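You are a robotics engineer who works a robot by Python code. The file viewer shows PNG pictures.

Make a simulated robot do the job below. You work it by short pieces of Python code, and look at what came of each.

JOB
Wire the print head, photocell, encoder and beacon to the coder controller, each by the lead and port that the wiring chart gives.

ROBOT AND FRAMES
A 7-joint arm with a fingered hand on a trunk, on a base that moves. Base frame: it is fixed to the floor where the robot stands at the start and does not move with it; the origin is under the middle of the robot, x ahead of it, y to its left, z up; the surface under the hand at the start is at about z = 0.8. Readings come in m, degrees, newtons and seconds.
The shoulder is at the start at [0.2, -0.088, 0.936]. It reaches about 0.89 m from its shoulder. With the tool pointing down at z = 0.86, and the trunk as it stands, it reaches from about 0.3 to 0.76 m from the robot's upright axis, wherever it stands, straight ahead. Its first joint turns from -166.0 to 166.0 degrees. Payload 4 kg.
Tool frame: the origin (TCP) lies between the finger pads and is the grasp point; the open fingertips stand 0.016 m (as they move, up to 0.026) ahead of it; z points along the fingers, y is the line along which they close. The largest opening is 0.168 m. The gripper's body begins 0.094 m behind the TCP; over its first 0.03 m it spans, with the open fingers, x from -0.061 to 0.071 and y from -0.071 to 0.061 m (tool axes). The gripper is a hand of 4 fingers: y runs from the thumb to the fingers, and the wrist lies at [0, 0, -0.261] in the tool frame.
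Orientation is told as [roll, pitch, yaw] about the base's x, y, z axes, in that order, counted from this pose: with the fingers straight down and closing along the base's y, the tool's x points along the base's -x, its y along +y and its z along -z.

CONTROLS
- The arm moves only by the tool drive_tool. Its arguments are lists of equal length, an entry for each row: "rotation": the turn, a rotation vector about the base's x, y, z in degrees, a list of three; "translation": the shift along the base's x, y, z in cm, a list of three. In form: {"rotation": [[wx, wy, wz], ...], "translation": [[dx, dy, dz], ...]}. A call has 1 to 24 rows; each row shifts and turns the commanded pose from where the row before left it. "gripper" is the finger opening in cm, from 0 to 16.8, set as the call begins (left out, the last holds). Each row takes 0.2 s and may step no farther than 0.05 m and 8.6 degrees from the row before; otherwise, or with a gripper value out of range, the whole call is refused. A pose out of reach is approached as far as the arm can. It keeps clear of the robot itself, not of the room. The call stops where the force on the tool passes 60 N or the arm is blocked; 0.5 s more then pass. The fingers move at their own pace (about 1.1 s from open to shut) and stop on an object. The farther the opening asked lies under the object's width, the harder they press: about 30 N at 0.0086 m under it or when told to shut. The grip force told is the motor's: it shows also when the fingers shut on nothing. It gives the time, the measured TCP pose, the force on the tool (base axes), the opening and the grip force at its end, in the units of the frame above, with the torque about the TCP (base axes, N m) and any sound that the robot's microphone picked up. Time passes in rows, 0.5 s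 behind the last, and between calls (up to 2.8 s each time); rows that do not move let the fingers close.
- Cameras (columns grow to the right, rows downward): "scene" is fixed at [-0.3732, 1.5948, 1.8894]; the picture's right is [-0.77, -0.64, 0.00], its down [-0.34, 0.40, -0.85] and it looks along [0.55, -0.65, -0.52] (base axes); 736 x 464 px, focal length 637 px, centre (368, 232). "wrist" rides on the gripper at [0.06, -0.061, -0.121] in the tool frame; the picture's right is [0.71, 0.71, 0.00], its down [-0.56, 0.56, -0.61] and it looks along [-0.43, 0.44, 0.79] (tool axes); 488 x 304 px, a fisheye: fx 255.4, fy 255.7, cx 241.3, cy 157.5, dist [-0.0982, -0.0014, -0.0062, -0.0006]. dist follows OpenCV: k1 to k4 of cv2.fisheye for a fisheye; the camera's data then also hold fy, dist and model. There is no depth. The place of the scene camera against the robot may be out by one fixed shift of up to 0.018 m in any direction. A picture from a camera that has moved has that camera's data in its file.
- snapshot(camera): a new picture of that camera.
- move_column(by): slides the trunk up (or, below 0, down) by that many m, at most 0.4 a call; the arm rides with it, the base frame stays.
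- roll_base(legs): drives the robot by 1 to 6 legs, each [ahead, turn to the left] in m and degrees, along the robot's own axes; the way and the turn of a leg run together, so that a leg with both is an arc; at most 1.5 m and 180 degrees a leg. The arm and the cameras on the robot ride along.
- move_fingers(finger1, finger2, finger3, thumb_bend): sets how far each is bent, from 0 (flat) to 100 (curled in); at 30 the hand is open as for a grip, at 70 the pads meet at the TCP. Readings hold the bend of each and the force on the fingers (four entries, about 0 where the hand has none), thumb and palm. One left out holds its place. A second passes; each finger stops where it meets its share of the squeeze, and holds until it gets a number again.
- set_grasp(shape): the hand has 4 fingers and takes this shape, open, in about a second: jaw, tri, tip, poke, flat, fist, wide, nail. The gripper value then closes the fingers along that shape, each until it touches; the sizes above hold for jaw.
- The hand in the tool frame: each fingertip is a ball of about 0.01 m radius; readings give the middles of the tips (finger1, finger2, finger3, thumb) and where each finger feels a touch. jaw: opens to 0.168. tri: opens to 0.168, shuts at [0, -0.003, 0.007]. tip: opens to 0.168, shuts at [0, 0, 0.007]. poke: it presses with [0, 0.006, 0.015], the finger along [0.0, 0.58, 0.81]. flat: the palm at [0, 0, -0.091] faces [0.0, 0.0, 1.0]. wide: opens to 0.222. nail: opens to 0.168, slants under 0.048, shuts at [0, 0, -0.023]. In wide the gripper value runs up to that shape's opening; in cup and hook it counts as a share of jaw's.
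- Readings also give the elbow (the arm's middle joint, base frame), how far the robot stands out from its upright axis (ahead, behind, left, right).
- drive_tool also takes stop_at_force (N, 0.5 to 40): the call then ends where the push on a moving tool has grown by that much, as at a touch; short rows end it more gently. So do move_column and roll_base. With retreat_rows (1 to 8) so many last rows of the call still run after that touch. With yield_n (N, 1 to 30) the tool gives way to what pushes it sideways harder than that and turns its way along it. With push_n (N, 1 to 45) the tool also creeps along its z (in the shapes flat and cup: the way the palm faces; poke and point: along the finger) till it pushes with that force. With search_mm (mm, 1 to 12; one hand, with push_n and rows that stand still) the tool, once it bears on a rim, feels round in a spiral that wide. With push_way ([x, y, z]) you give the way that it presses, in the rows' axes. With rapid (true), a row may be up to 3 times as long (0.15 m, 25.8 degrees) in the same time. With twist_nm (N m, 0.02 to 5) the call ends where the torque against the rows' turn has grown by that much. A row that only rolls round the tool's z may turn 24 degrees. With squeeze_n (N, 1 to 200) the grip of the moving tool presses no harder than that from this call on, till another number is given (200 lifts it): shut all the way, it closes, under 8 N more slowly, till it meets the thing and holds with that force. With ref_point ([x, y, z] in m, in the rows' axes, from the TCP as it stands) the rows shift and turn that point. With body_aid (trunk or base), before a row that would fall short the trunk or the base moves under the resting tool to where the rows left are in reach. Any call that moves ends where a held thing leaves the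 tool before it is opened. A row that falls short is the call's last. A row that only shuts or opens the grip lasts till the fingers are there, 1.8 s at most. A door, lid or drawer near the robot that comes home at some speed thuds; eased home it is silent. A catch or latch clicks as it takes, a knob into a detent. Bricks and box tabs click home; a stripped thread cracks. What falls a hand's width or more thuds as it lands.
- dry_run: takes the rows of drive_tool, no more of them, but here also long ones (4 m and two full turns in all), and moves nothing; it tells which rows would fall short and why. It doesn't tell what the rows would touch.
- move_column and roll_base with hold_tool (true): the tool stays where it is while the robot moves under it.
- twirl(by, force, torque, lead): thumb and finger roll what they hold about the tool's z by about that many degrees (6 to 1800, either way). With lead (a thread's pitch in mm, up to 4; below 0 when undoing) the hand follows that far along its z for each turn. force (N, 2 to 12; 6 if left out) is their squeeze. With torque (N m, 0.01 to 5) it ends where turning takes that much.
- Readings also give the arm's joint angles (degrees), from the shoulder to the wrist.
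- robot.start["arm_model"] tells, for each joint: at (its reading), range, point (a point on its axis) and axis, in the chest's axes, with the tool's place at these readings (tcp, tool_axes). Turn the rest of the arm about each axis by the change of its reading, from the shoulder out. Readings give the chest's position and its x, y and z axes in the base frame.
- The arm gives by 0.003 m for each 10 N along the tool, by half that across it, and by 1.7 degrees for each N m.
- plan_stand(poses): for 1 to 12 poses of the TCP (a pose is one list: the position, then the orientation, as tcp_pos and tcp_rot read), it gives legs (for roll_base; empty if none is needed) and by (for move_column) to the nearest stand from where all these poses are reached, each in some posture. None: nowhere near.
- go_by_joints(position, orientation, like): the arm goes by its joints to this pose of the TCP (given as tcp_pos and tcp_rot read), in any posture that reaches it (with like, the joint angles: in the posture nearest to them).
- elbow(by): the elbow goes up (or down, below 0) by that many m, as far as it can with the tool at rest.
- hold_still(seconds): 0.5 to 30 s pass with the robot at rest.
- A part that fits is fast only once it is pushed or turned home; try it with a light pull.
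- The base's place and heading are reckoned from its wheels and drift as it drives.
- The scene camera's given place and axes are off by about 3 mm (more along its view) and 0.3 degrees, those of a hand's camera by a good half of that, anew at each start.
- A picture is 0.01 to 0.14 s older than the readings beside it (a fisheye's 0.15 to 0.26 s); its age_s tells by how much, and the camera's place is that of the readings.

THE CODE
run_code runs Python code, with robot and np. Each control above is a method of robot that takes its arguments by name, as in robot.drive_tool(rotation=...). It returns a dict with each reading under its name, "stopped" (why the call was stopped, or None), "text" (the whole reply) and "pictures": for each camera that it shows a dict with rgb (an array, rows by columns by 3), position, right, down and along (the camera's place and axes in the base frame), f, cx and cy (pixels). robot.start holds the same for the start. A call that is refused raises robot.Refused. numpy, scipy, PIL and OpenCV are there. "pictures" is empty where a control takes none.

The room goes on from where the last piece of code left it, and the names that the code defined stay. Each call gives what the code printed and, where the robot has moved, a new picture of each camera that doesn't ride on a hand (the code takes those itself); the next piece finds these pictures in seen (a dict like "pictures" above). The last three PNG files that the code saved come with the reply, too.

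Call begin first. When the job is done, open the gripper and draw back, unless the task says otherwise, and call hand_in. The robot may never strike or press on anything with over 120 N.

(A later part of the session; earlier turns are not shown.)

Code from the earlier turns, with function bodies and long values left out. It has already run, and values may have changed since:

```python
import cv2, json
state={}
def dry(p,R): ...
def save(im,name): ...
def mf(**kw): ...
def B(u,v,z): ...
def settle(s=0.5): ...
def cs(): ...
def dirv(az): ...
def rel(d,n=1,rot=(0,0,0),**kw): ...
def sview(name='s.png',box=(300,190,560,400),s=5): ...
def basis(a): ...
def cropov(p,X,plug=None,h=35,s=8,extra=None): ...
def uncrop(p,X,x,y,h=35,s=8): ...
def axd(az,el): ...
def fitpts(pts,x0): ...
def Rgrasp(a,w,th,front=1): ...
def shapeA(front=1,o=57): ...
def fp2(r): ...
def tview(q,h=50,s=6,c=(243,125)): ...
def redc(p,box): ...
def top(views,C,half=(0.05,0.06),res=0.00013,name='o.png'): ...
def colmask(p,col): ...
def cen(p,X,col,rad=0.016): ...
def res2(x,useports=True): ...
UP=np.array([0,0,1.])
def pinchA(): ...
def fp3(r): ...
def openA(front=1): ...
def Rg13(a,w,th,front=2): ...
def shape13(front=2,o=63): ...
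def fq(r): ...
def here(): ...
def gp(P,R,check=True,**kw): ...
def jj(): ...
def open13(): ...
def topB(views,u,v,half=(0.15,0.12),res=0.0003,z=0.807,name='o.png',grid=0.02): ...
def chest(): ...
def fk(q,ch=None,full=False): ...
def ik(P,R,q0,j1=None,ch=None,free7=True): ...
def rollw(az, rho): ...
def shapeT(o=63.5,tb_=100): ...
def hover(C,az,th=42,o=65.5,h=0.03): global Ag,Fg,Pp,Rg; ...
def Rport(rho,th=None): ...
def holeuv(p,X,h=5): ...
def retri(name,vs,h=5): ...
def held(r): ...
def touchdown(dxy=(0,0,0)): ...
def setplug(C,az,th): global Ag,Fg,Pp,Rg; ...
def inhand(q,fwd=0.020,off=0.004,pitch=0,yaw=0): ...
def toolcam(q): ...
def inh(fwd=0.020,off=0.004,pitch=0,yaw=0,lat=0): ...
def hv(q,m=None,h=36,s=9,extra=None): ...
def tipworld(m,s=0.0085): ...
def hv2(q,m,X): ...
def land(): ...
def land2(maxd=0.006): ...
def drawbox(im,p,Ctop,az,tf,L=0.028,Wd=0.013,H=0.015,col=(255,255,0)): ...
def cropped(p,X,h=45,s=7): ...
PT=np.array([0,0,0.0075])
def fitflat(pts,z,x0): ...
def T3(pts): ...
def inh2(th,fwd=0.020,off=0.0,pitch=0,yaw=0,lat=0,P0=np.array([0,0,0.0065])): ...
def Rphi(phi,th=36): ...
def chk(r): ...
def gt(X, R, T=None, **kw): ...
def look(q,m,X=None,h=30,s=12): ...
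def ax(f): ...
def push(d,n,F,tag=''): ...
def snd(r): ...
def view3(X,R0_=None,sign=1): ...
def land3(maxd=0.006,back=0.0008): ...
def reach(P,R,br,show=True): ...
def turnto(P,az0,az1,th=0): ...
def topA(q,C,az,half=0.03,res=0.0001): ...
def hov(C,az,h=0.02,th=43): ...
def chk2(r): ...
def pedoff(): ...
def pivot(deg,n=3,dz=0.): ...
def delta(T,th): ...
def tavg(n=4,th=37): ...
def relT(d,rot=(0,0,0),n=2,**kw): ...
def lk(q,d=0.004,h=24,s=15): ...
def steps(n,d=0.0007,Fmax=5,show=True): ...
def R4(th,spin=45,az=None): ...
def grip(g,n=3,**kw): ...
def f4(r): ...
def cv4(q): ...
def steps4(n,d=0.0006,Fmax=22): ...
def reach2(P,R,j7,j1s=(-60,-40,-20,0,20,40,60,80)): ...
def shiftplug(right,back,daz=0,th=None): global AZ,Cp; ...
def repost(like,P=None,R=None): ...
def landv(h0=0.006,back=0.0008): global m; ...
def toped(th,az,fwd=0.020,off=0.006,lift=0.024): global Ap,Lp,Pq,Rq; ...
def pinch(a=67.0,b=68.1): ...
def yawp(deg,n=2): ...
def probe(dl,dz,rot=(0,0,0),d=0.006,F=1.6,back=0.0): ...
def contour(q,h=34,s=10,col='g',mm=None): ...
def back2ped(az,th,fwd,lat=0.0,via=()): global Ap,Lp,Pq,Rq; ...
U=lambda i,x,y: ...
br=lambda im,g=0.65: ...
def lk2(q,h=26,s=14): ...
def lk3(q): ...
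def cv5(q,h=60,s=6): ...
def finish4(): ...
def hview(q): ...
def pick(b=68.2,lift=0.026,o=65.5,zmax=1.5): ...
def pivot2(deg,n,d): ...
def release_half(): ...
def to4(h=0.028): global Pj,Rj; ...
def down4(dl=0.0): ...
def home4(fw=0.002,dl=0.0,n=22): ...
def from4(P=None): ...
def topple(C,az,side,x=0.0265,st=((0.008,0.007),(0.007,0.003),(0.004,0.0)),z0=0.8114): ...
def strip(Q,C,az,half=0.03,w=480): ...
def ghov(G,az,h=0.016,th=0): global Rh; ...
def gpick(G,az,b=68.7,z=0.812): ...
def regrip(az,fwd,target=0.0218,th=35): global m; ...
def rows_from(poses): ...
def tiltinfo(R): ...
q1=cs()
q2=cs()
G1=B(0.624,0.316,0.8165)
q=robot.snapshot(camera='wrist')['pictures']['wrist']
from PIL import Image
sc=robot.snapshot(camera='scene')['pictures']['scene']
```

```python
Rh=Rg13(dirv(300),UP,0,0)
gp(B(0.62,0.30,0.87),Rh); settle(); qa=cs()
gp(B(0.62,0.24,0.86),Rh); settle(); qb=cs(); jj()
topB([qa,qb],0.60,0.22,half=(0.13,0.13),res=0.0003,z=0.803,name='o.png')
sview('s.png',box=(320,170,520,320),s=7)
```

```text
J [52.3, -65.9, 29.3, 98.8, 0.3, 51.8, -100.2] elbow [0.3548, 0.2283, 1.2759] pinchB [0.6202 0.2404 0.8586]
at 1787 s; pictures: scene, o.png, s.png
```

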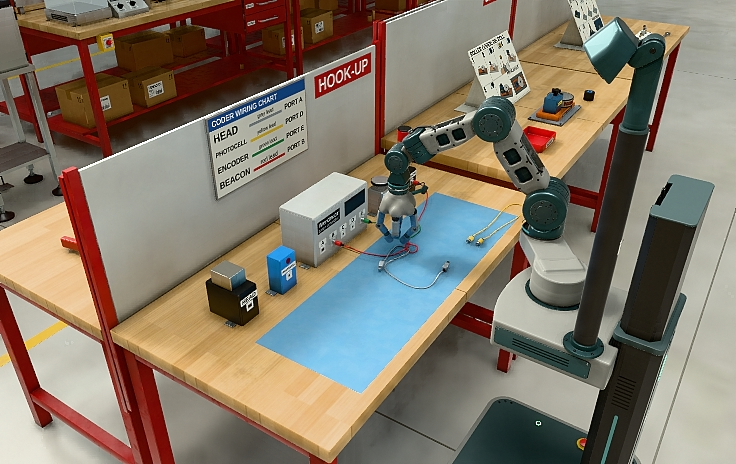

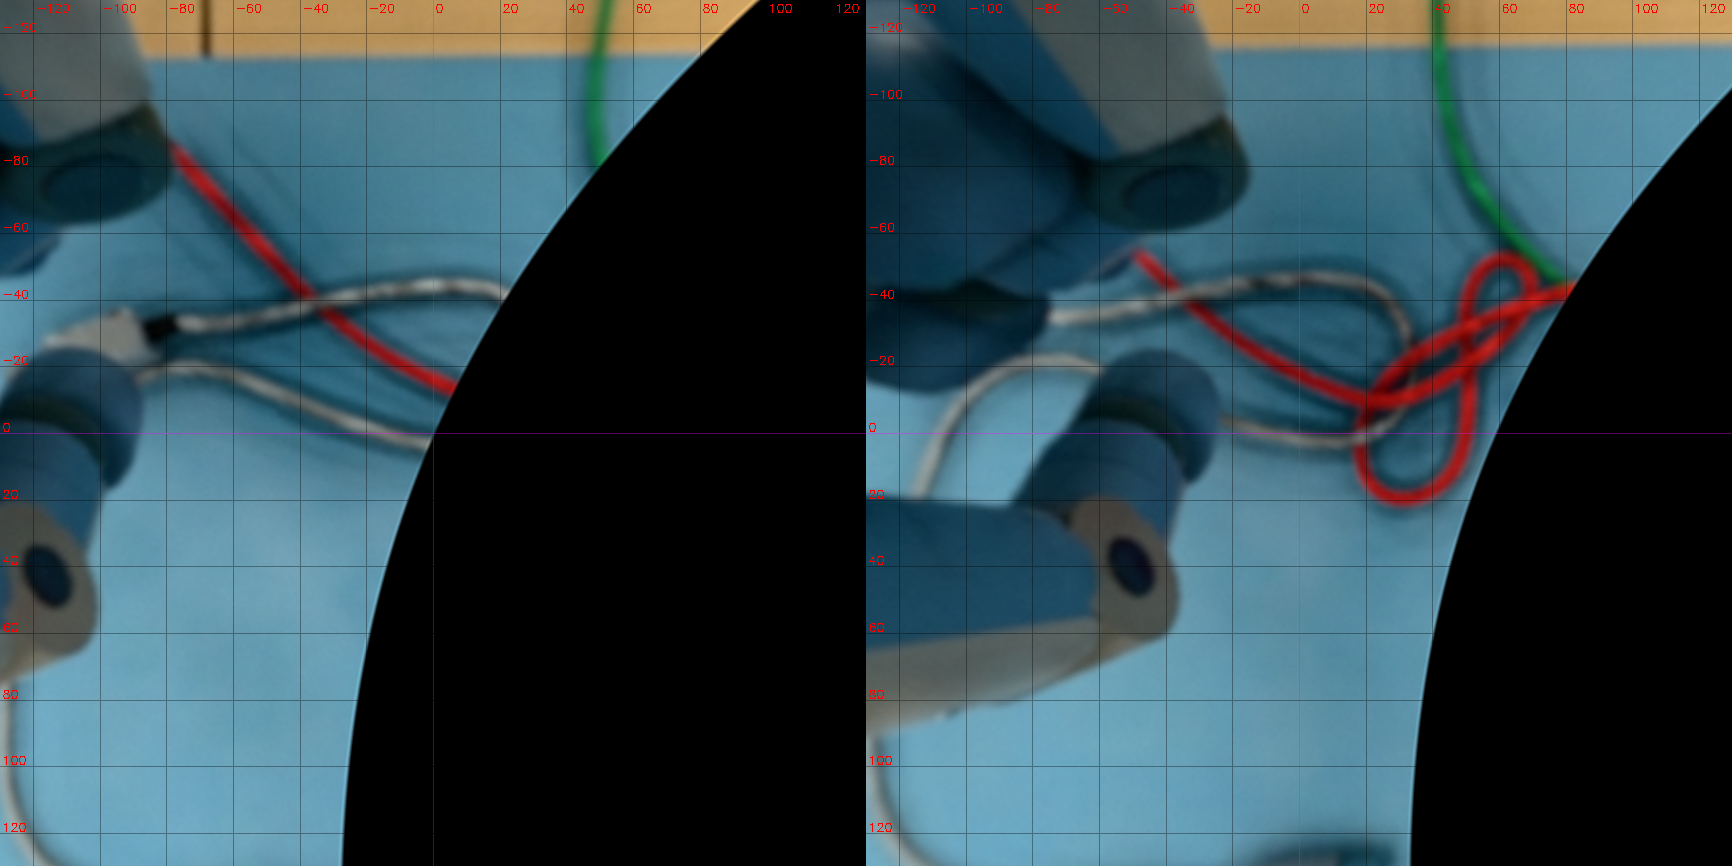

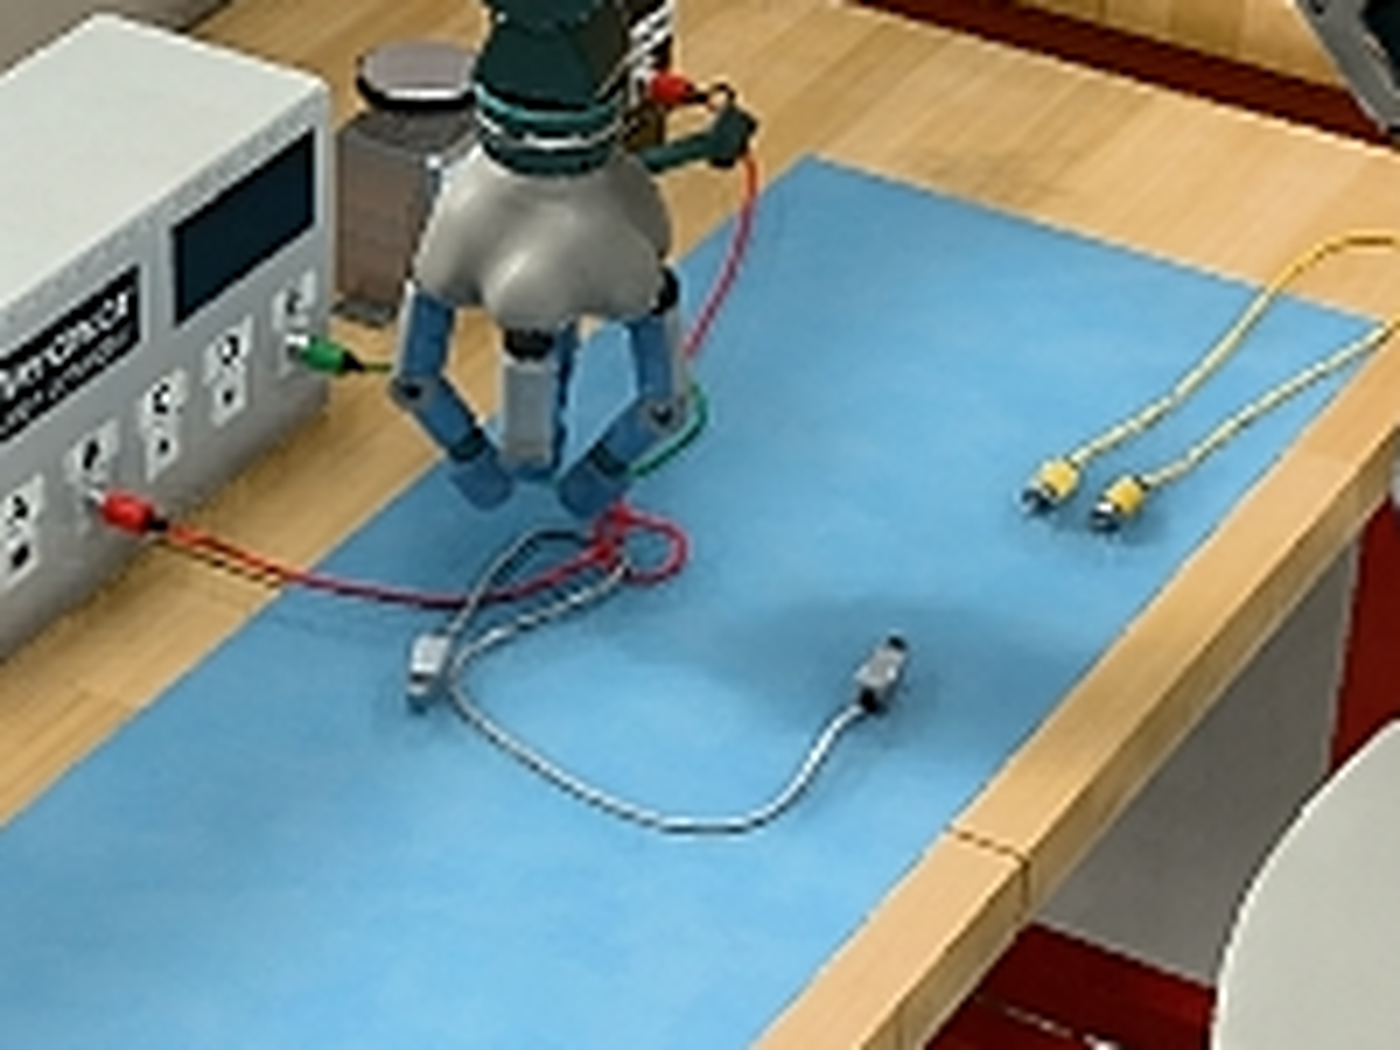

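```python
Gp=G1+0.007*dirv(120)
gp(Gp+[0,0,0.04],Rh); gp(Gp+[0,0,0.0115],Rh,step=0.01); settle(); q=cs(); jj(); fq(state['r'])
save(br(np.hstack([topA(q,Gp,300,0.035),cv2.resize(cv5(q),(700,700))])),'c.png')
```

```text
J [48.1, -71.2, 36.5, 94.6, -0.3, 49.0, -90.2] elbow [0.3732, 0.2727, 1.2569] pinchB [0.6207 0.3219 0.8289]
t=1789.4 f1=(17.4,6.9) f3=(-18.5,6.8) F=0.1,0.0 oth=0.0,0.0 grip=0.2 ext=[-0.1, 0.8, 0.2] touch=None,None
at 1789 s; pictures: scene, c.png
```

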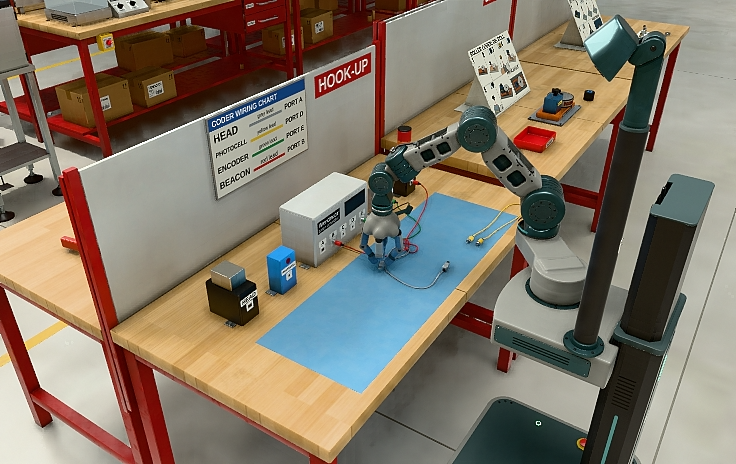

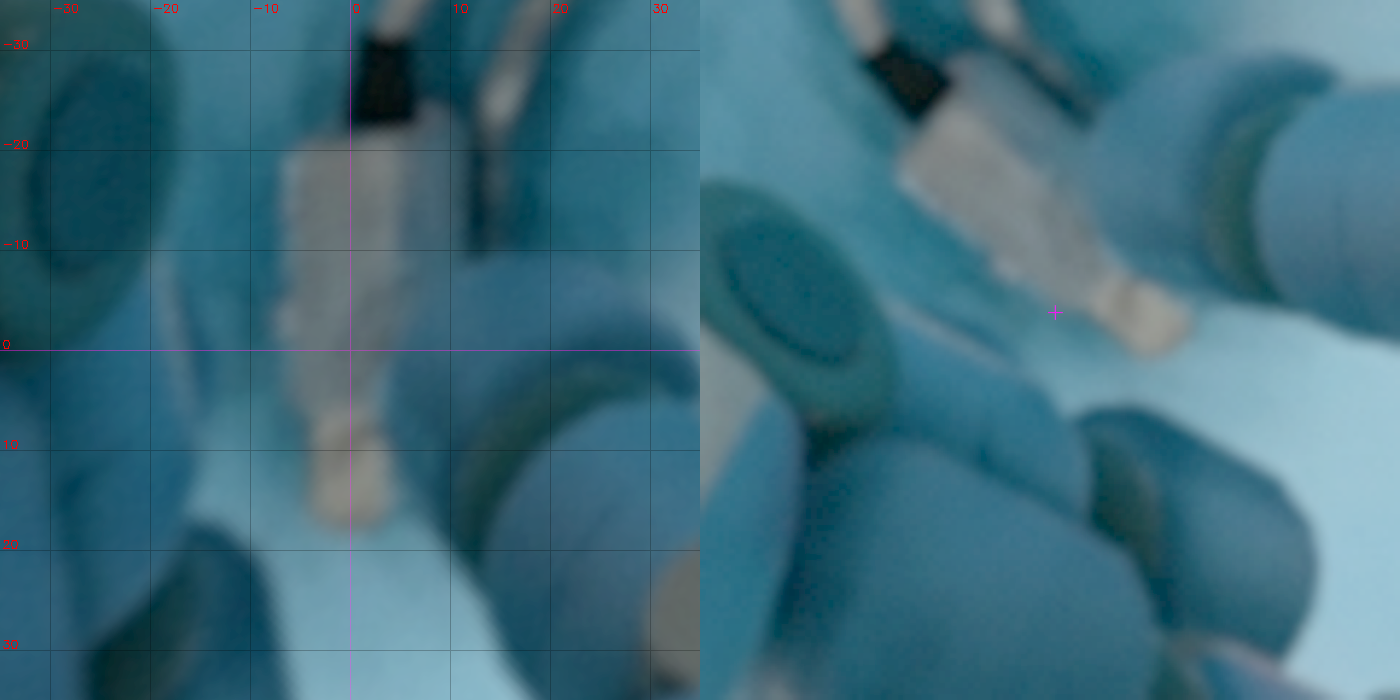

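```python
gpick(Gp-0.001*dirv(120),300,z=0.8142)
settle(); q=cs(); jj()
save(np.hstack([cv5(q),cv2.resize(br(topA(q,here(),300,0.035)),(720,720))]),'c.png')
sview('s.png',box=(320,190,480,310),s=7);
```

```text
t=1791.5 f1=(17.4,6.9) f3=(-18.5,6.8) F=0.0,0.0 oth=0.0,0.0 grip=0.0 ext=[0.0, -0.6, -0.4] touch=None,None 
t=1792.4 f1=(16.8,7.7) f3=(-15.7,7.1) F=0.2,0.2 oth=0.0,0.0 grip=0.7 ext=[0.4, -0.3, -0.4] touch=None,None 
t=1793.5 f1=(13.7,7.2) f3=(-13.4,7.6) F=4.9,5.0 oth=0.0,0.0 grip=5.2 ext=[0.3, 0.7, -0.8] touch=[0.007, -0.0008, 0.0071],[-0.0073, 0.0005, 0.0072] 
t=1794.4 f1=(15.6,6.9) f3=(-13.4,7.6) F=4.9,5.0 oth=0.0,0.0 grip=4.9 ext=[0.8, 0.1, 0.5] touch=[0.0084, -0.0012, 0.0074],[-0.0069, 0.0017, 0.0069] 
t=1795.4 f1=(15.6,6.9) f3=(-13.4,7.6) F=4.9,5.0 oth=0.1,0.0 grip=4.2 ext=[0.2, 0.2, -0.3] touch=[0.0075, -0.0004, 0.0071],[-0.0065, 0.0003, 0.0061] 
J [47.3, -70.6, 33.2, 94.5, 0.4, 52.3, -90.6] elbow [0.3657, 0.2685, 1.2658] pinchB [0.6233 0.322  0.8542]
at 1796 s; pictures: scene, c.png, s.png
```

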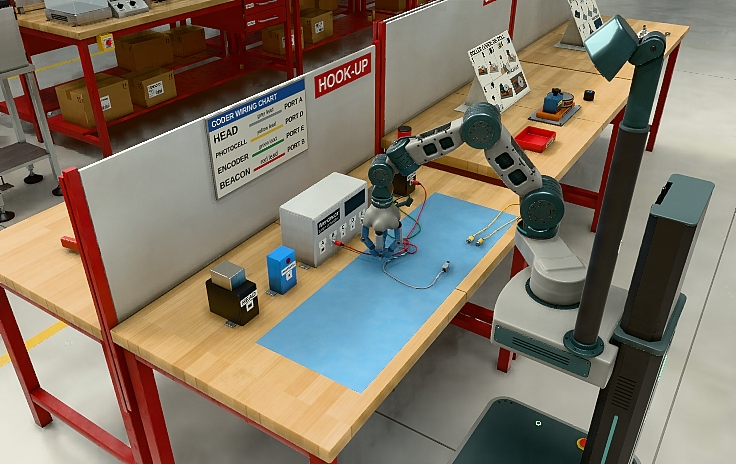

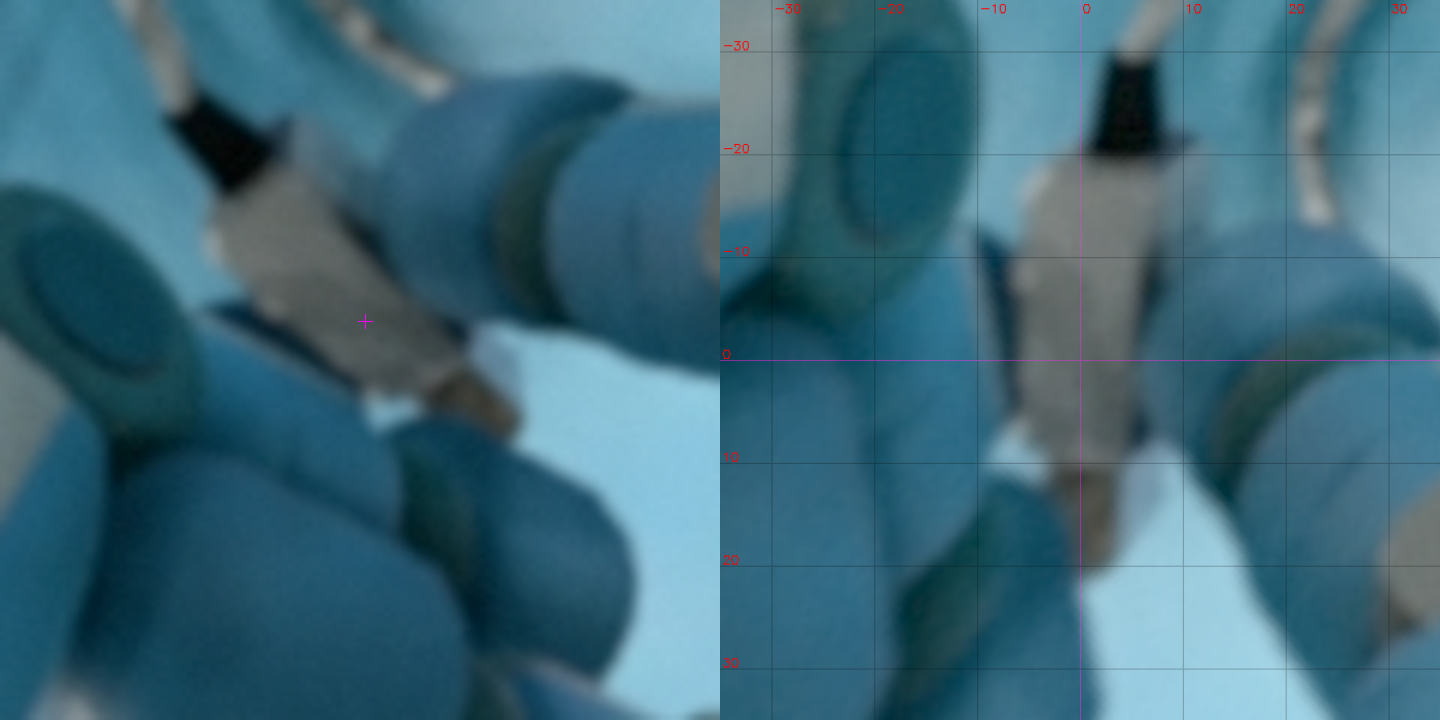

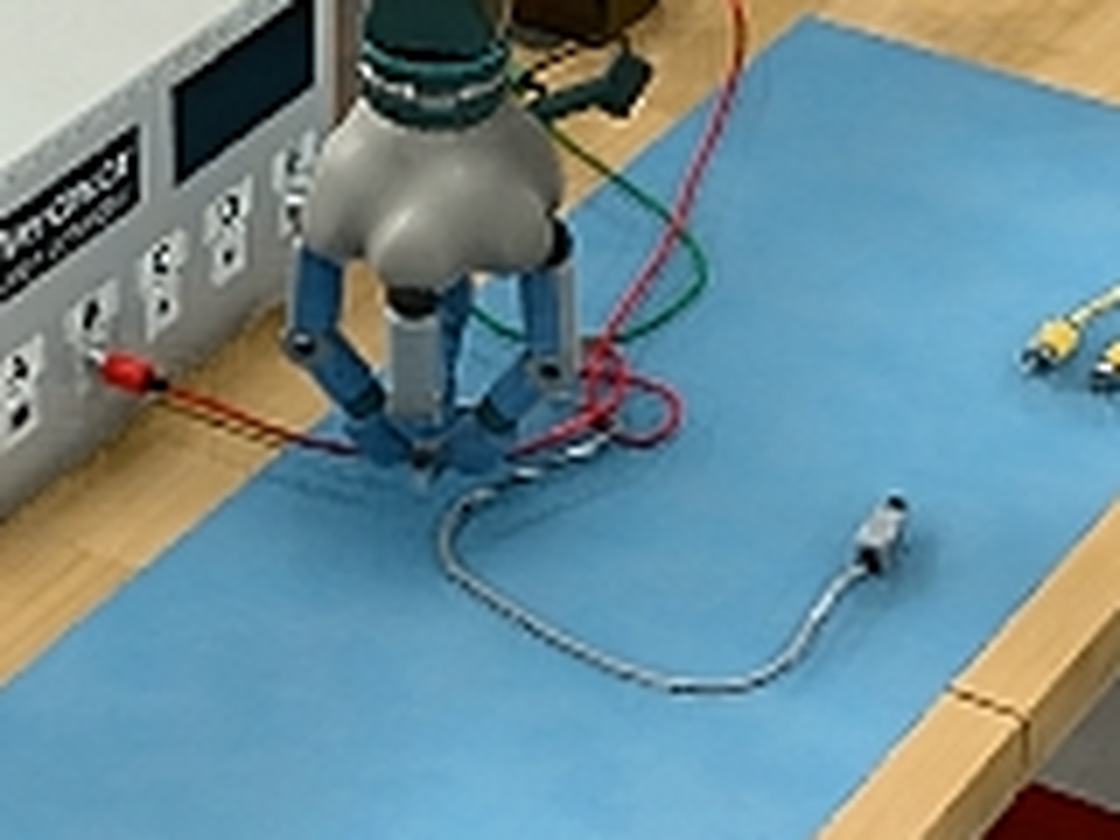

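```python
chk2(gp(B(0.65,0.28,0.86),Rg13(dirv(280),UP,0,0),step=0.012,rstep=5))
chk2(gp(B(0.677,0.238,0.86),Rg13(dirv(256),UP,0,0),step=0.012,rstep=5)); settle(); qa=cs()
chk2(gp(B(0.677,0.238,0.832),Rg13(dirv(256),UP,0,0),step=0.008)); settle(); qb=cs(); jj()
topB([qa,qb],0.63,0.22,half=(0.12,0.12),res=0.0003,z=0.803,name='o.png')
sview('s.png',box=(320,190,480,310),s=7);
```

```text
t=1797.5 f1=(15.6,6.9) f3=(-13.4,7.6) F=4.9,4.9 oth=0.0,0.0 grip=5.1 ext=[1.0, -0.7, 0.0] touch=[0.0081, 0.0001, 0.0068],[-0.0066, 0.0007, 0.0065] 
t=1799.1 f1=(15.6,6.9) f3=(-13.4,7.6) F=4.9,4.8 oth=0.0,0.0 grip=4.4 ext=[1.4, 0.7, -0.5] touch=[0.0081, -0.0006, 0.0075],[-0.0063, 0.0008, 0.0075] 
t=1800.8 f1=(15.6,6.9) f3=(-13.4,7.6) F=4.9,4.9 oth=0.0,0.1 grip=4.8 ext=[0.8, 1.1, -1.0] touch=[0.0083, 0.0001, 0.0069],[-0.0064, -0.0001, 0.0076] 
J [46.0, -56.1, 39.9, 86.9, -0.3, 52.9, -58.8] elbow [0.4042, 0.2397, 1.2418] pinchB [0.6771 0.237  0.831 ]
at 1801 s; pictures: scene, o.png, s.png
```

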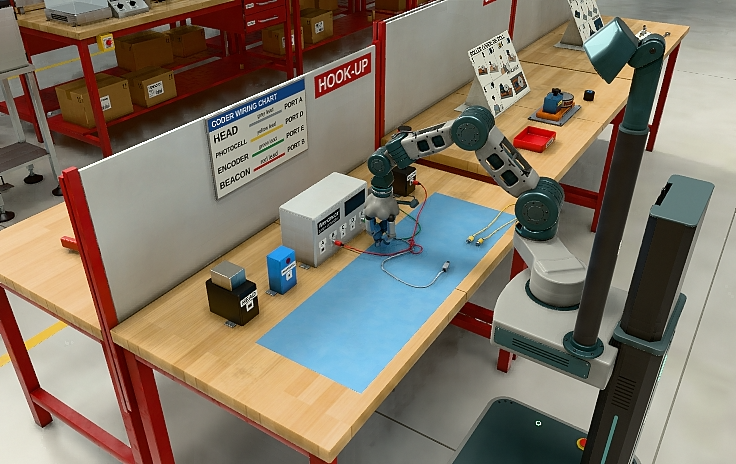

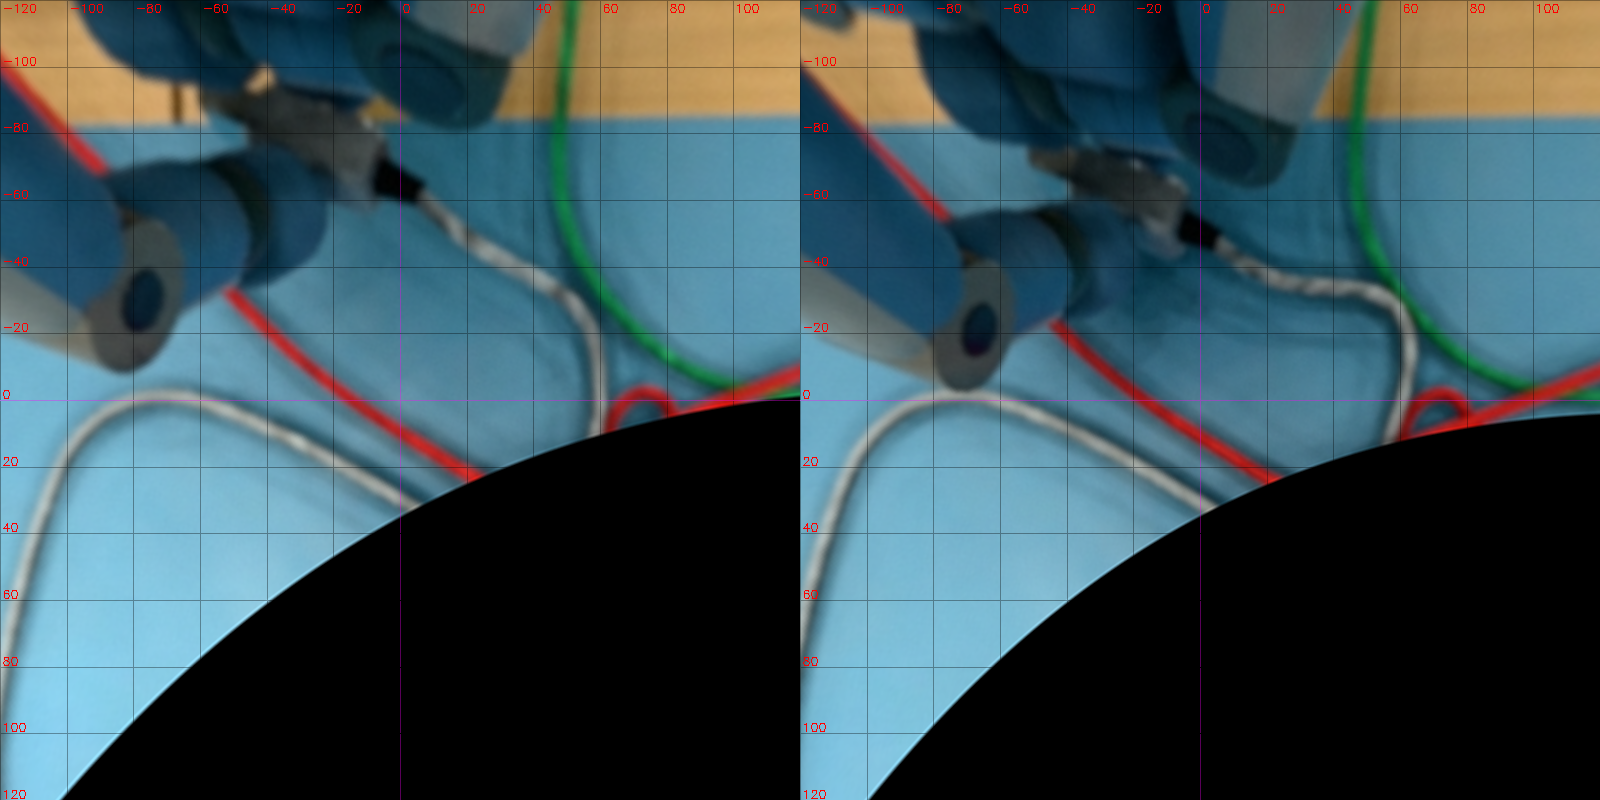

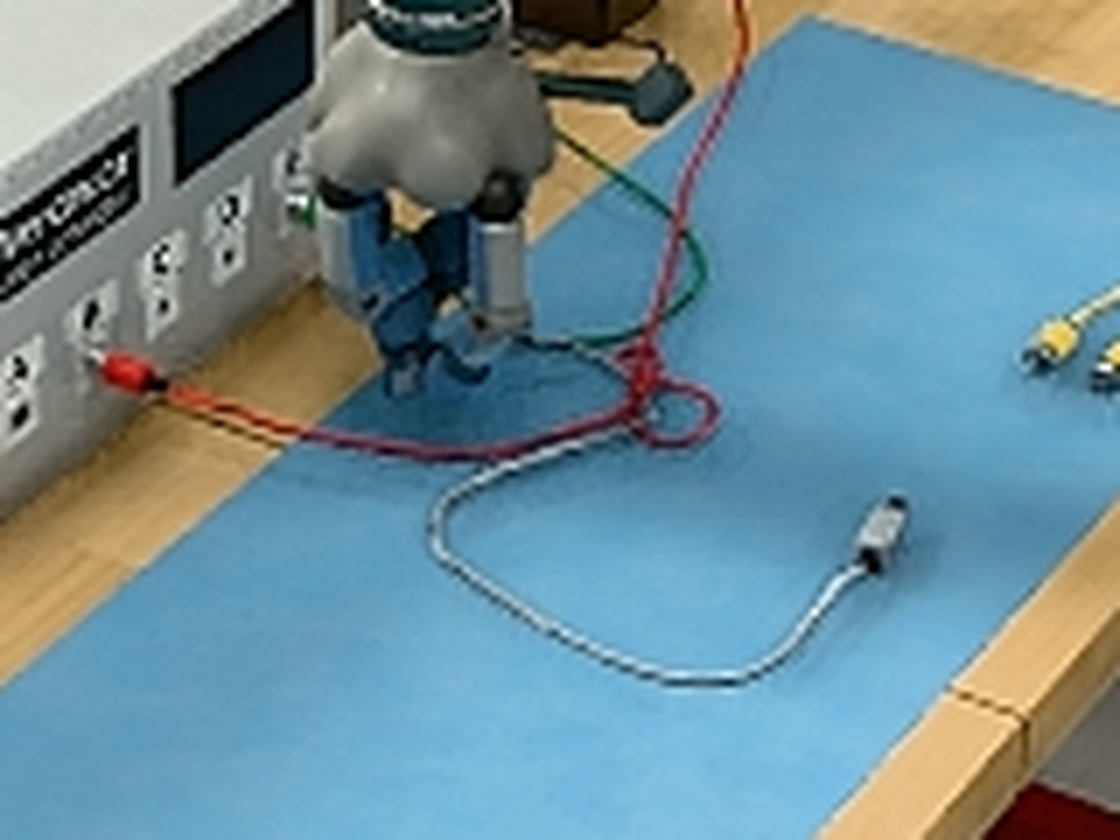

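```python
r=rel([0,0,-0.012],n=4,stop_at_force=2); fq(r); r=rel([0,0,-0.005],n=5,stop_at_force=1.6); fq(r); jj()
r=mf(finger1=65.5,finger3=65.5); fq(r)
rel([0,0,0.05],n=4); settle(); qa=cs()
gp(B(0.62,0.215,0.875),Rg13(dirv(270),UP,0,0)); settle(); qb=cs()
topB([qa,qb],0.62,0.20,half=(0.10,0.10),res=0.00025,z=0.803,name='o.png')
G2=B(0.4645,0.222,0.8165)
q=ghov(G2,280,h=0.016)
sview('s.png',box=(320,190,480,310),s=7);
```

```text
t=1802.6 f1=(15.6,6.9) f3=(-13.4,7.6) F=4.9,4.9 oth=0.0,0.0 grip=5.4 ext=[-0.8, -0.4, 0.8] touch=[0.0081, 0.0004, 0.0068],[-0.0067, 0.0008, 0.0068] 
t=1803.8 f1=(15.6,6.9) f3=(-13.4,7.6) F=4.9,4.9 oth=0.1,0.1 grip=4.4 ext=[0.1, 0.0, -0.7] touch=[0.0079, -0.0004, 0.0076],[-0.0067, -0.0002, 0.0074] 
J [45.9, -55.9, 41.7, 87.3, -0.3, 50.7, -58.9] elbow [0.4104, 0.2419, 1.236] pinchB [0.6771 0.2365 0.8151]
t=1804.8 f1=(21.0,7.2) f3=(-19.8,7.7) F=0.1,0.0 oth=0.1,0.0 grip=0.1 ext=[-0.3, -1.2, -0.3] touch=None,None 
J [63.7, -82.9, 12.3, 131.8, 0.1, 36.3, -74.3] elbow [0.2597, 0.1844, 1.3109] pinchB [0.4646 0.2234 0.8325]
at 1811 s; pictures: scene, o.png, c.png, s.png
```

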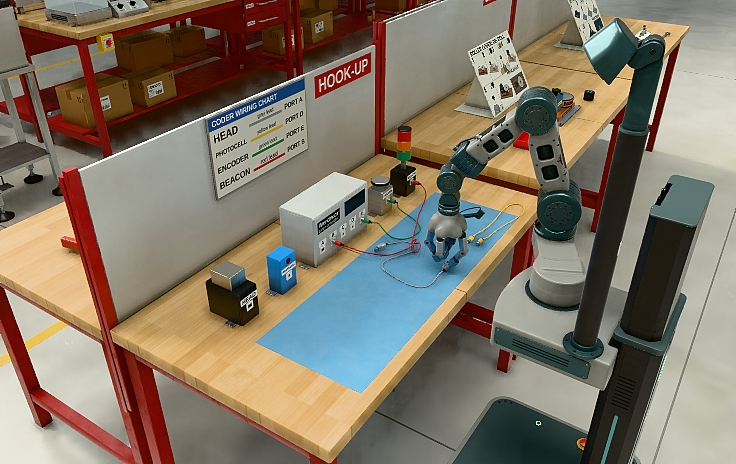

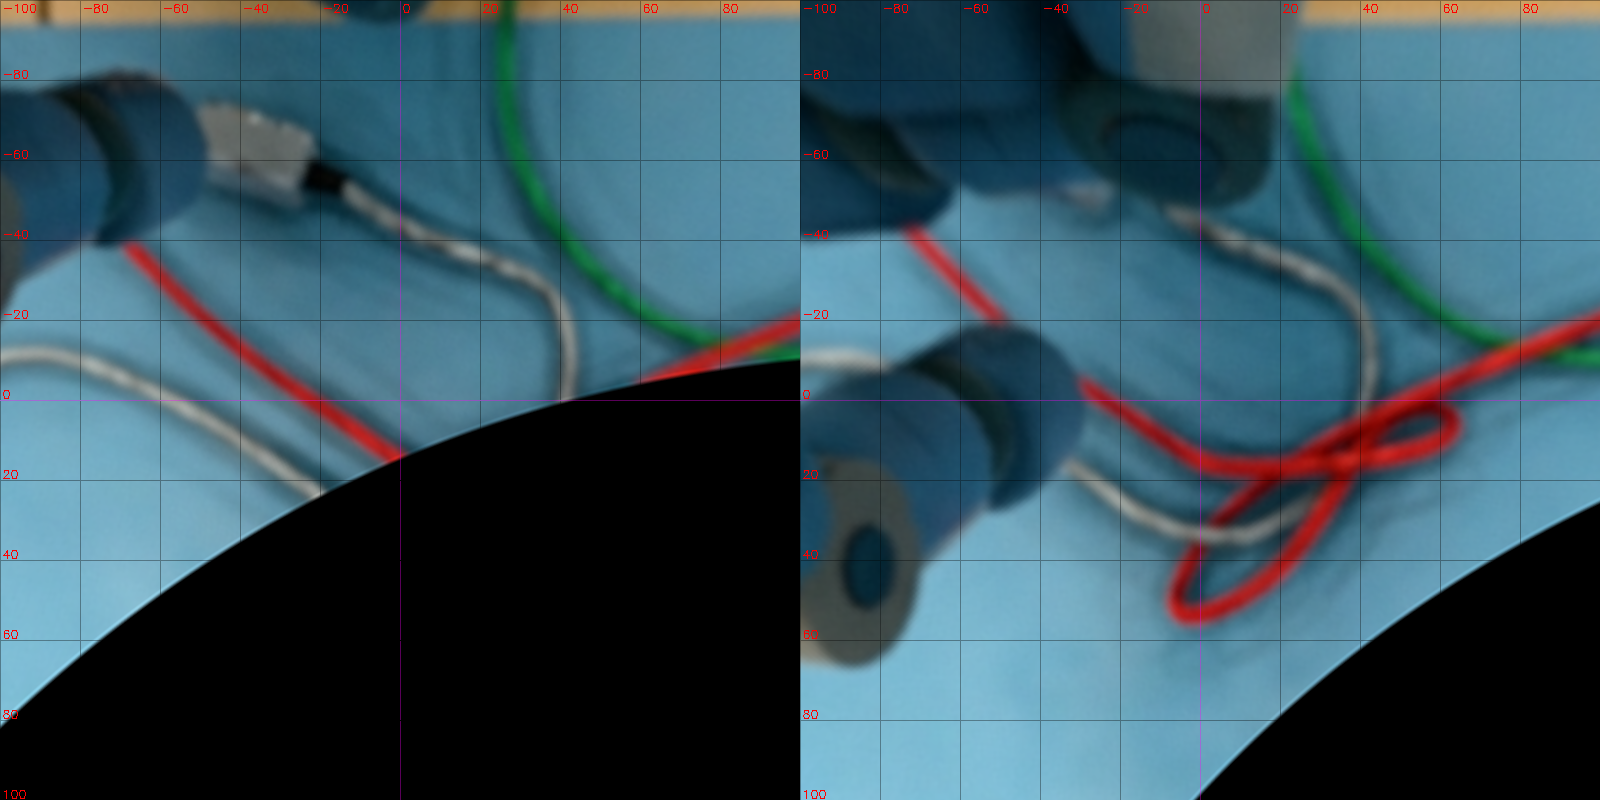

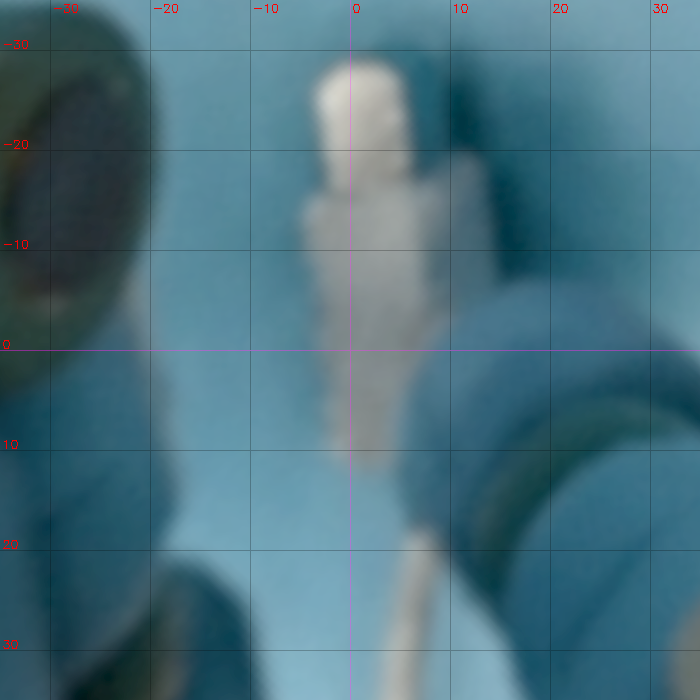

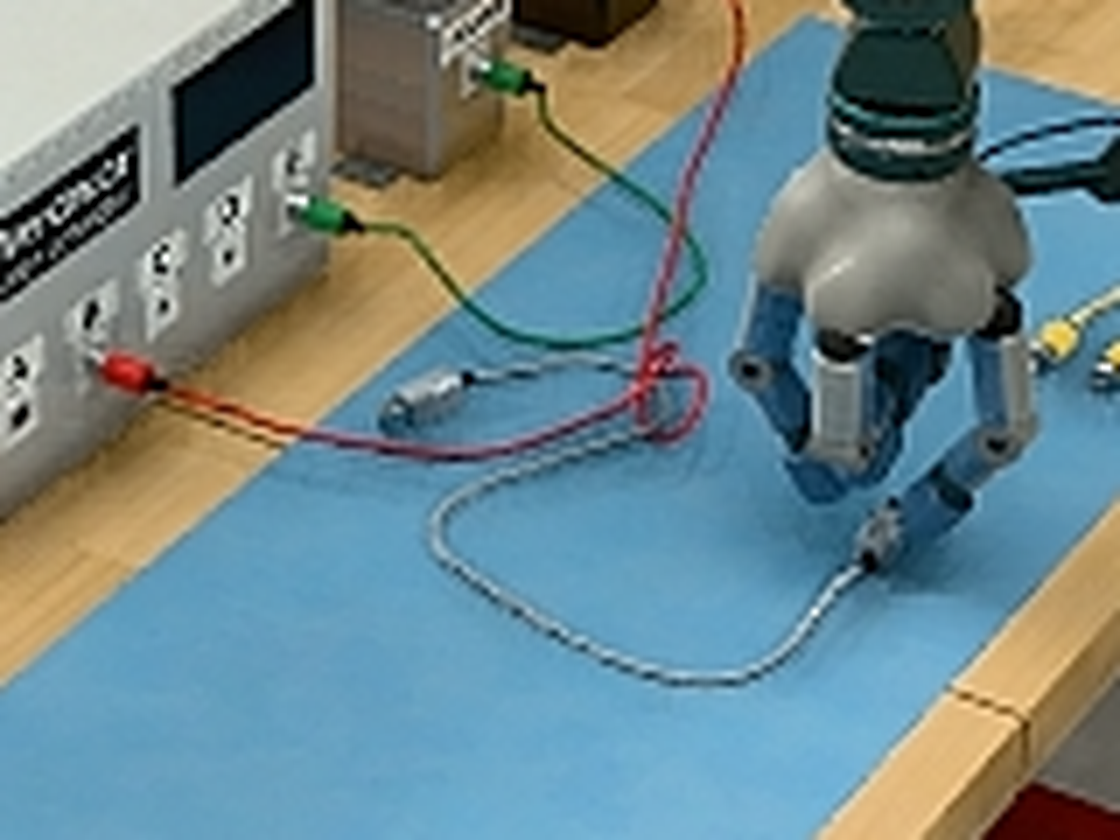

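```python
G2=G2+0.0015*(-np.cross(UP,dirv(280)))+0.001*dirv(280)
mf(finger1=66,finger3=66)
gp(G2+[0,0,0.010],Rg13(dirv(280),UP,0,0),step=0.005)
gpick(G2,280,b=69.0,z=0.8125)
print([l for l in state['r']['text'].split('\n') if 'trunk' in l])
Rv=Rg13(dirv(280),UP,0,0)
def sv2(box=(330,120,510,310),s=4):
    p=robot.snapshot(camera='scene')['pictures']['scene']
    return np.array(Image.fromarray(p['rgb']).crop(box).resize(((box[2]-box[0])*s,(box[3]-box[1])*s),Image.LANCZOS))
ims=[]
chk2(gp(B(0.49,0.21,0.96),Rv,step=0.015)); settle(); ims.append(sv2())
chk2(gp(B(0.53,0.18,1.08),Rv,step=0.015)); settle(); ims.append(sv2()); jj()
save(np.hstack(ims),'s.png')
```

```text
t=1815.0 f1=(18.6,7.1) f3=(-17.2,6.3) F=0.1,0.0 oth=0.2,0.0 grip=0.0 ext=[0.0, 0.1, 1.1] touch=None,None 
t=1815.9 f1=(15.8,6.4) f3=(-15.4,7.7) F=0.3,0.1 oth=0.0,0.1 grip=0.2 ext=[0.4, 0.4, 0.1] touch=None,None 
t=1816.9 f1=(13.3,8.1) f3=(-13.6,8.3) F=8.8,9.0 oth=0.0,0.0 grip=9.4 ext=[0.0, -0.1, 2.6] touch=[0.0077, 0.0012, 0.0076],[-0.0077, -0.0011, 0.0083] 
t=1817.7 f1=(13.3,8.1) f3=(-13.6,8.3) F=9.2,9.2 oth=0.0,0.0 grip=9.1 ext=[0.1, 0.9, 0.6] touch=[0.007, 0.0003, 0.0087],[-0.0068, -0.0014, 0.0079] 
t=1818.9 f1=(13.3,8.1) f3=(-13.6,8.3) F=9.2,9.2 oth=0.0,0.1 grip=9.2 ext=[0.2, 0.0, -0.8] touch=[0.0071, 0.0004, 0.0074],[-0.0066, -0.0006, 0.0074] 
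['trunk travel left (down, up): [-0.553, 0.037]']
t=1821.1 f1=(13.3,8.1) f3=(-13.6,8.3) F=9.0,9.1 oth=0.1,0.0 grip=9.5 ext=[0.6, -0.3, -0.6] touch=[0.0061, 0.0012, 0.0083],[-0.0065, 0.0001, 0.0071] 
t=1823.9 f1=(13.3,8.1) f3=(-13.6,8.3) F=9.0,8.9 oth=0.0,0.0 grip=8.8 ext=[-0.1, -0.1, 0.1] touch=[0.0075, 0.0014, 0.008],[-0.0067, -0.0011, 0.0085] 
J [56.9, -62.3, -0.7, 94.3, -7.3, 86.3, -80.9] elbow [0.2286, 0.1672, 1.333] pinchB [0.53   0.18   1.0809]
at 1825 s; pictures: scene, s.png
```

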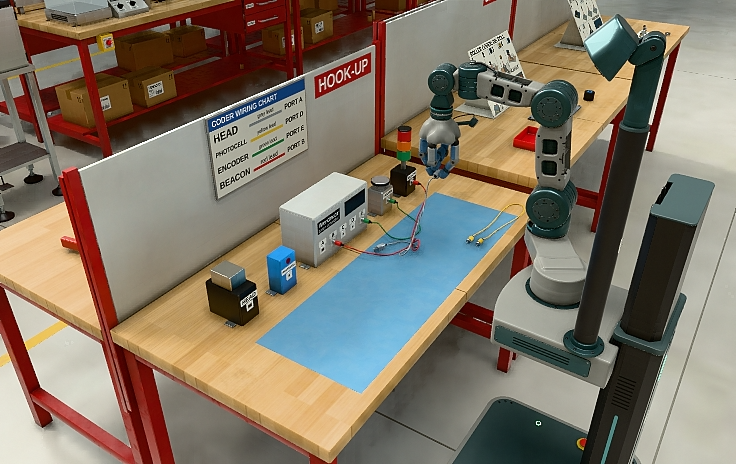

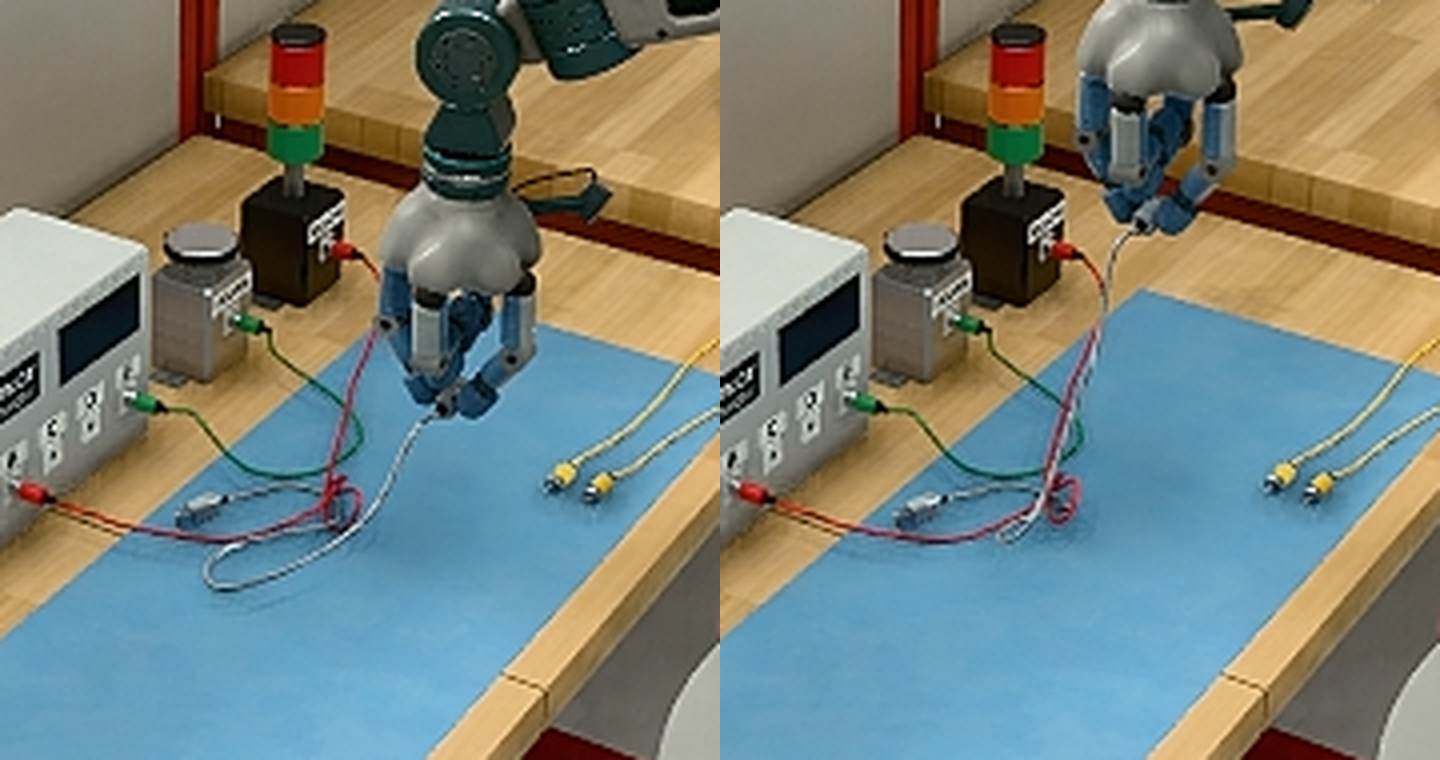

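```python
for z,th in [(1.15,0),(1.22,0),(1.28,0),(1.22,25),(1.30,40),(1.38,50)]:
    R_=Rg13(dirv(280),UP,th,0); print(z,th,dry(B(0.53,0.19,z)-R_@PT,R_).split('\n')[0][:150])
ims=[]
chk2(gp(B(0.53,0.185,1.15),Rg13(dirv(280),UP,10,0),step=0.012)); settle(); ims.append(sv2((350,170,470,280),6)); jj()
chk2(gp(B(0.53,0.185,1.20),Rg13(dirv(280),UP,20,0),step=0.012)); settle(); ims.append(sv2((350,170,470,280),6)); jj()
save(np.hstack(ims),'s.png')
```

```text
1.15 0 every row is in reach
1.22 0 every row is in reach
1.28 0 would fall short: row 4, 5 (row 4: joint 6 at its end (1 is at the shoulder); short by 0.02 m and 0.0 degrees; no clear posture reaches the last pose 
1.22 25 would fall short: row 4 (row 4: joint 6 at its end (1 is at the shoulder); short by 0.03 m and 6.0 degrees; another posture of the arm reaches the las
1.3 40 would fall short: row 5, 6 (row 5: joint 6 at its end (1 is at the shoulder); short by 0.035 m and 7.0 degrees; no clear posture reaches the last pose
1.38 50 would fall short: row 4, 6, 7, 8 (row 4: joint 6 at its end (1 is at the shoulder); short by 0.033 m and 6.0 degrees; no clear posture reaches the las
t=1827.6 f1=(13.3,8.1) f3=(-13.6,8.3) F=8.8,8.8 oth=0.0,0.1 grip=8.9 ext=[-0.7, 0.1, -0.1] touch=[0.0071, 0.0004, 0.0076],[-0.0072, -0.0001, 0.0078] 
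J [53.2, -60.3, 5.2, 73.8, -41.4, 105.4, -46.0] elbow [0.2605, 0.1817, 1.3288] pinchB [0.5305 0.1851 1.1495]
t=1829.7 f1=(13.3,8.1) f3=(-13.6,8.3) F=8.6,8.6 oth=0.0,0.0 grip=8.7 ext=[-0.7, 0.6, -0.5] touch=[0.0073, 0.0002, 0.008],[-0.0064, -0.0016, 0.0078] 
J [13.6, -8.4, -6.4, 77.3, -52.3, 115.1, -49.6] elbow [0.2583, 0.2687, 1.3359] pinchB [0.53   0.1854 1.2001]
at 1831 s; pictures: scene, s.png
```

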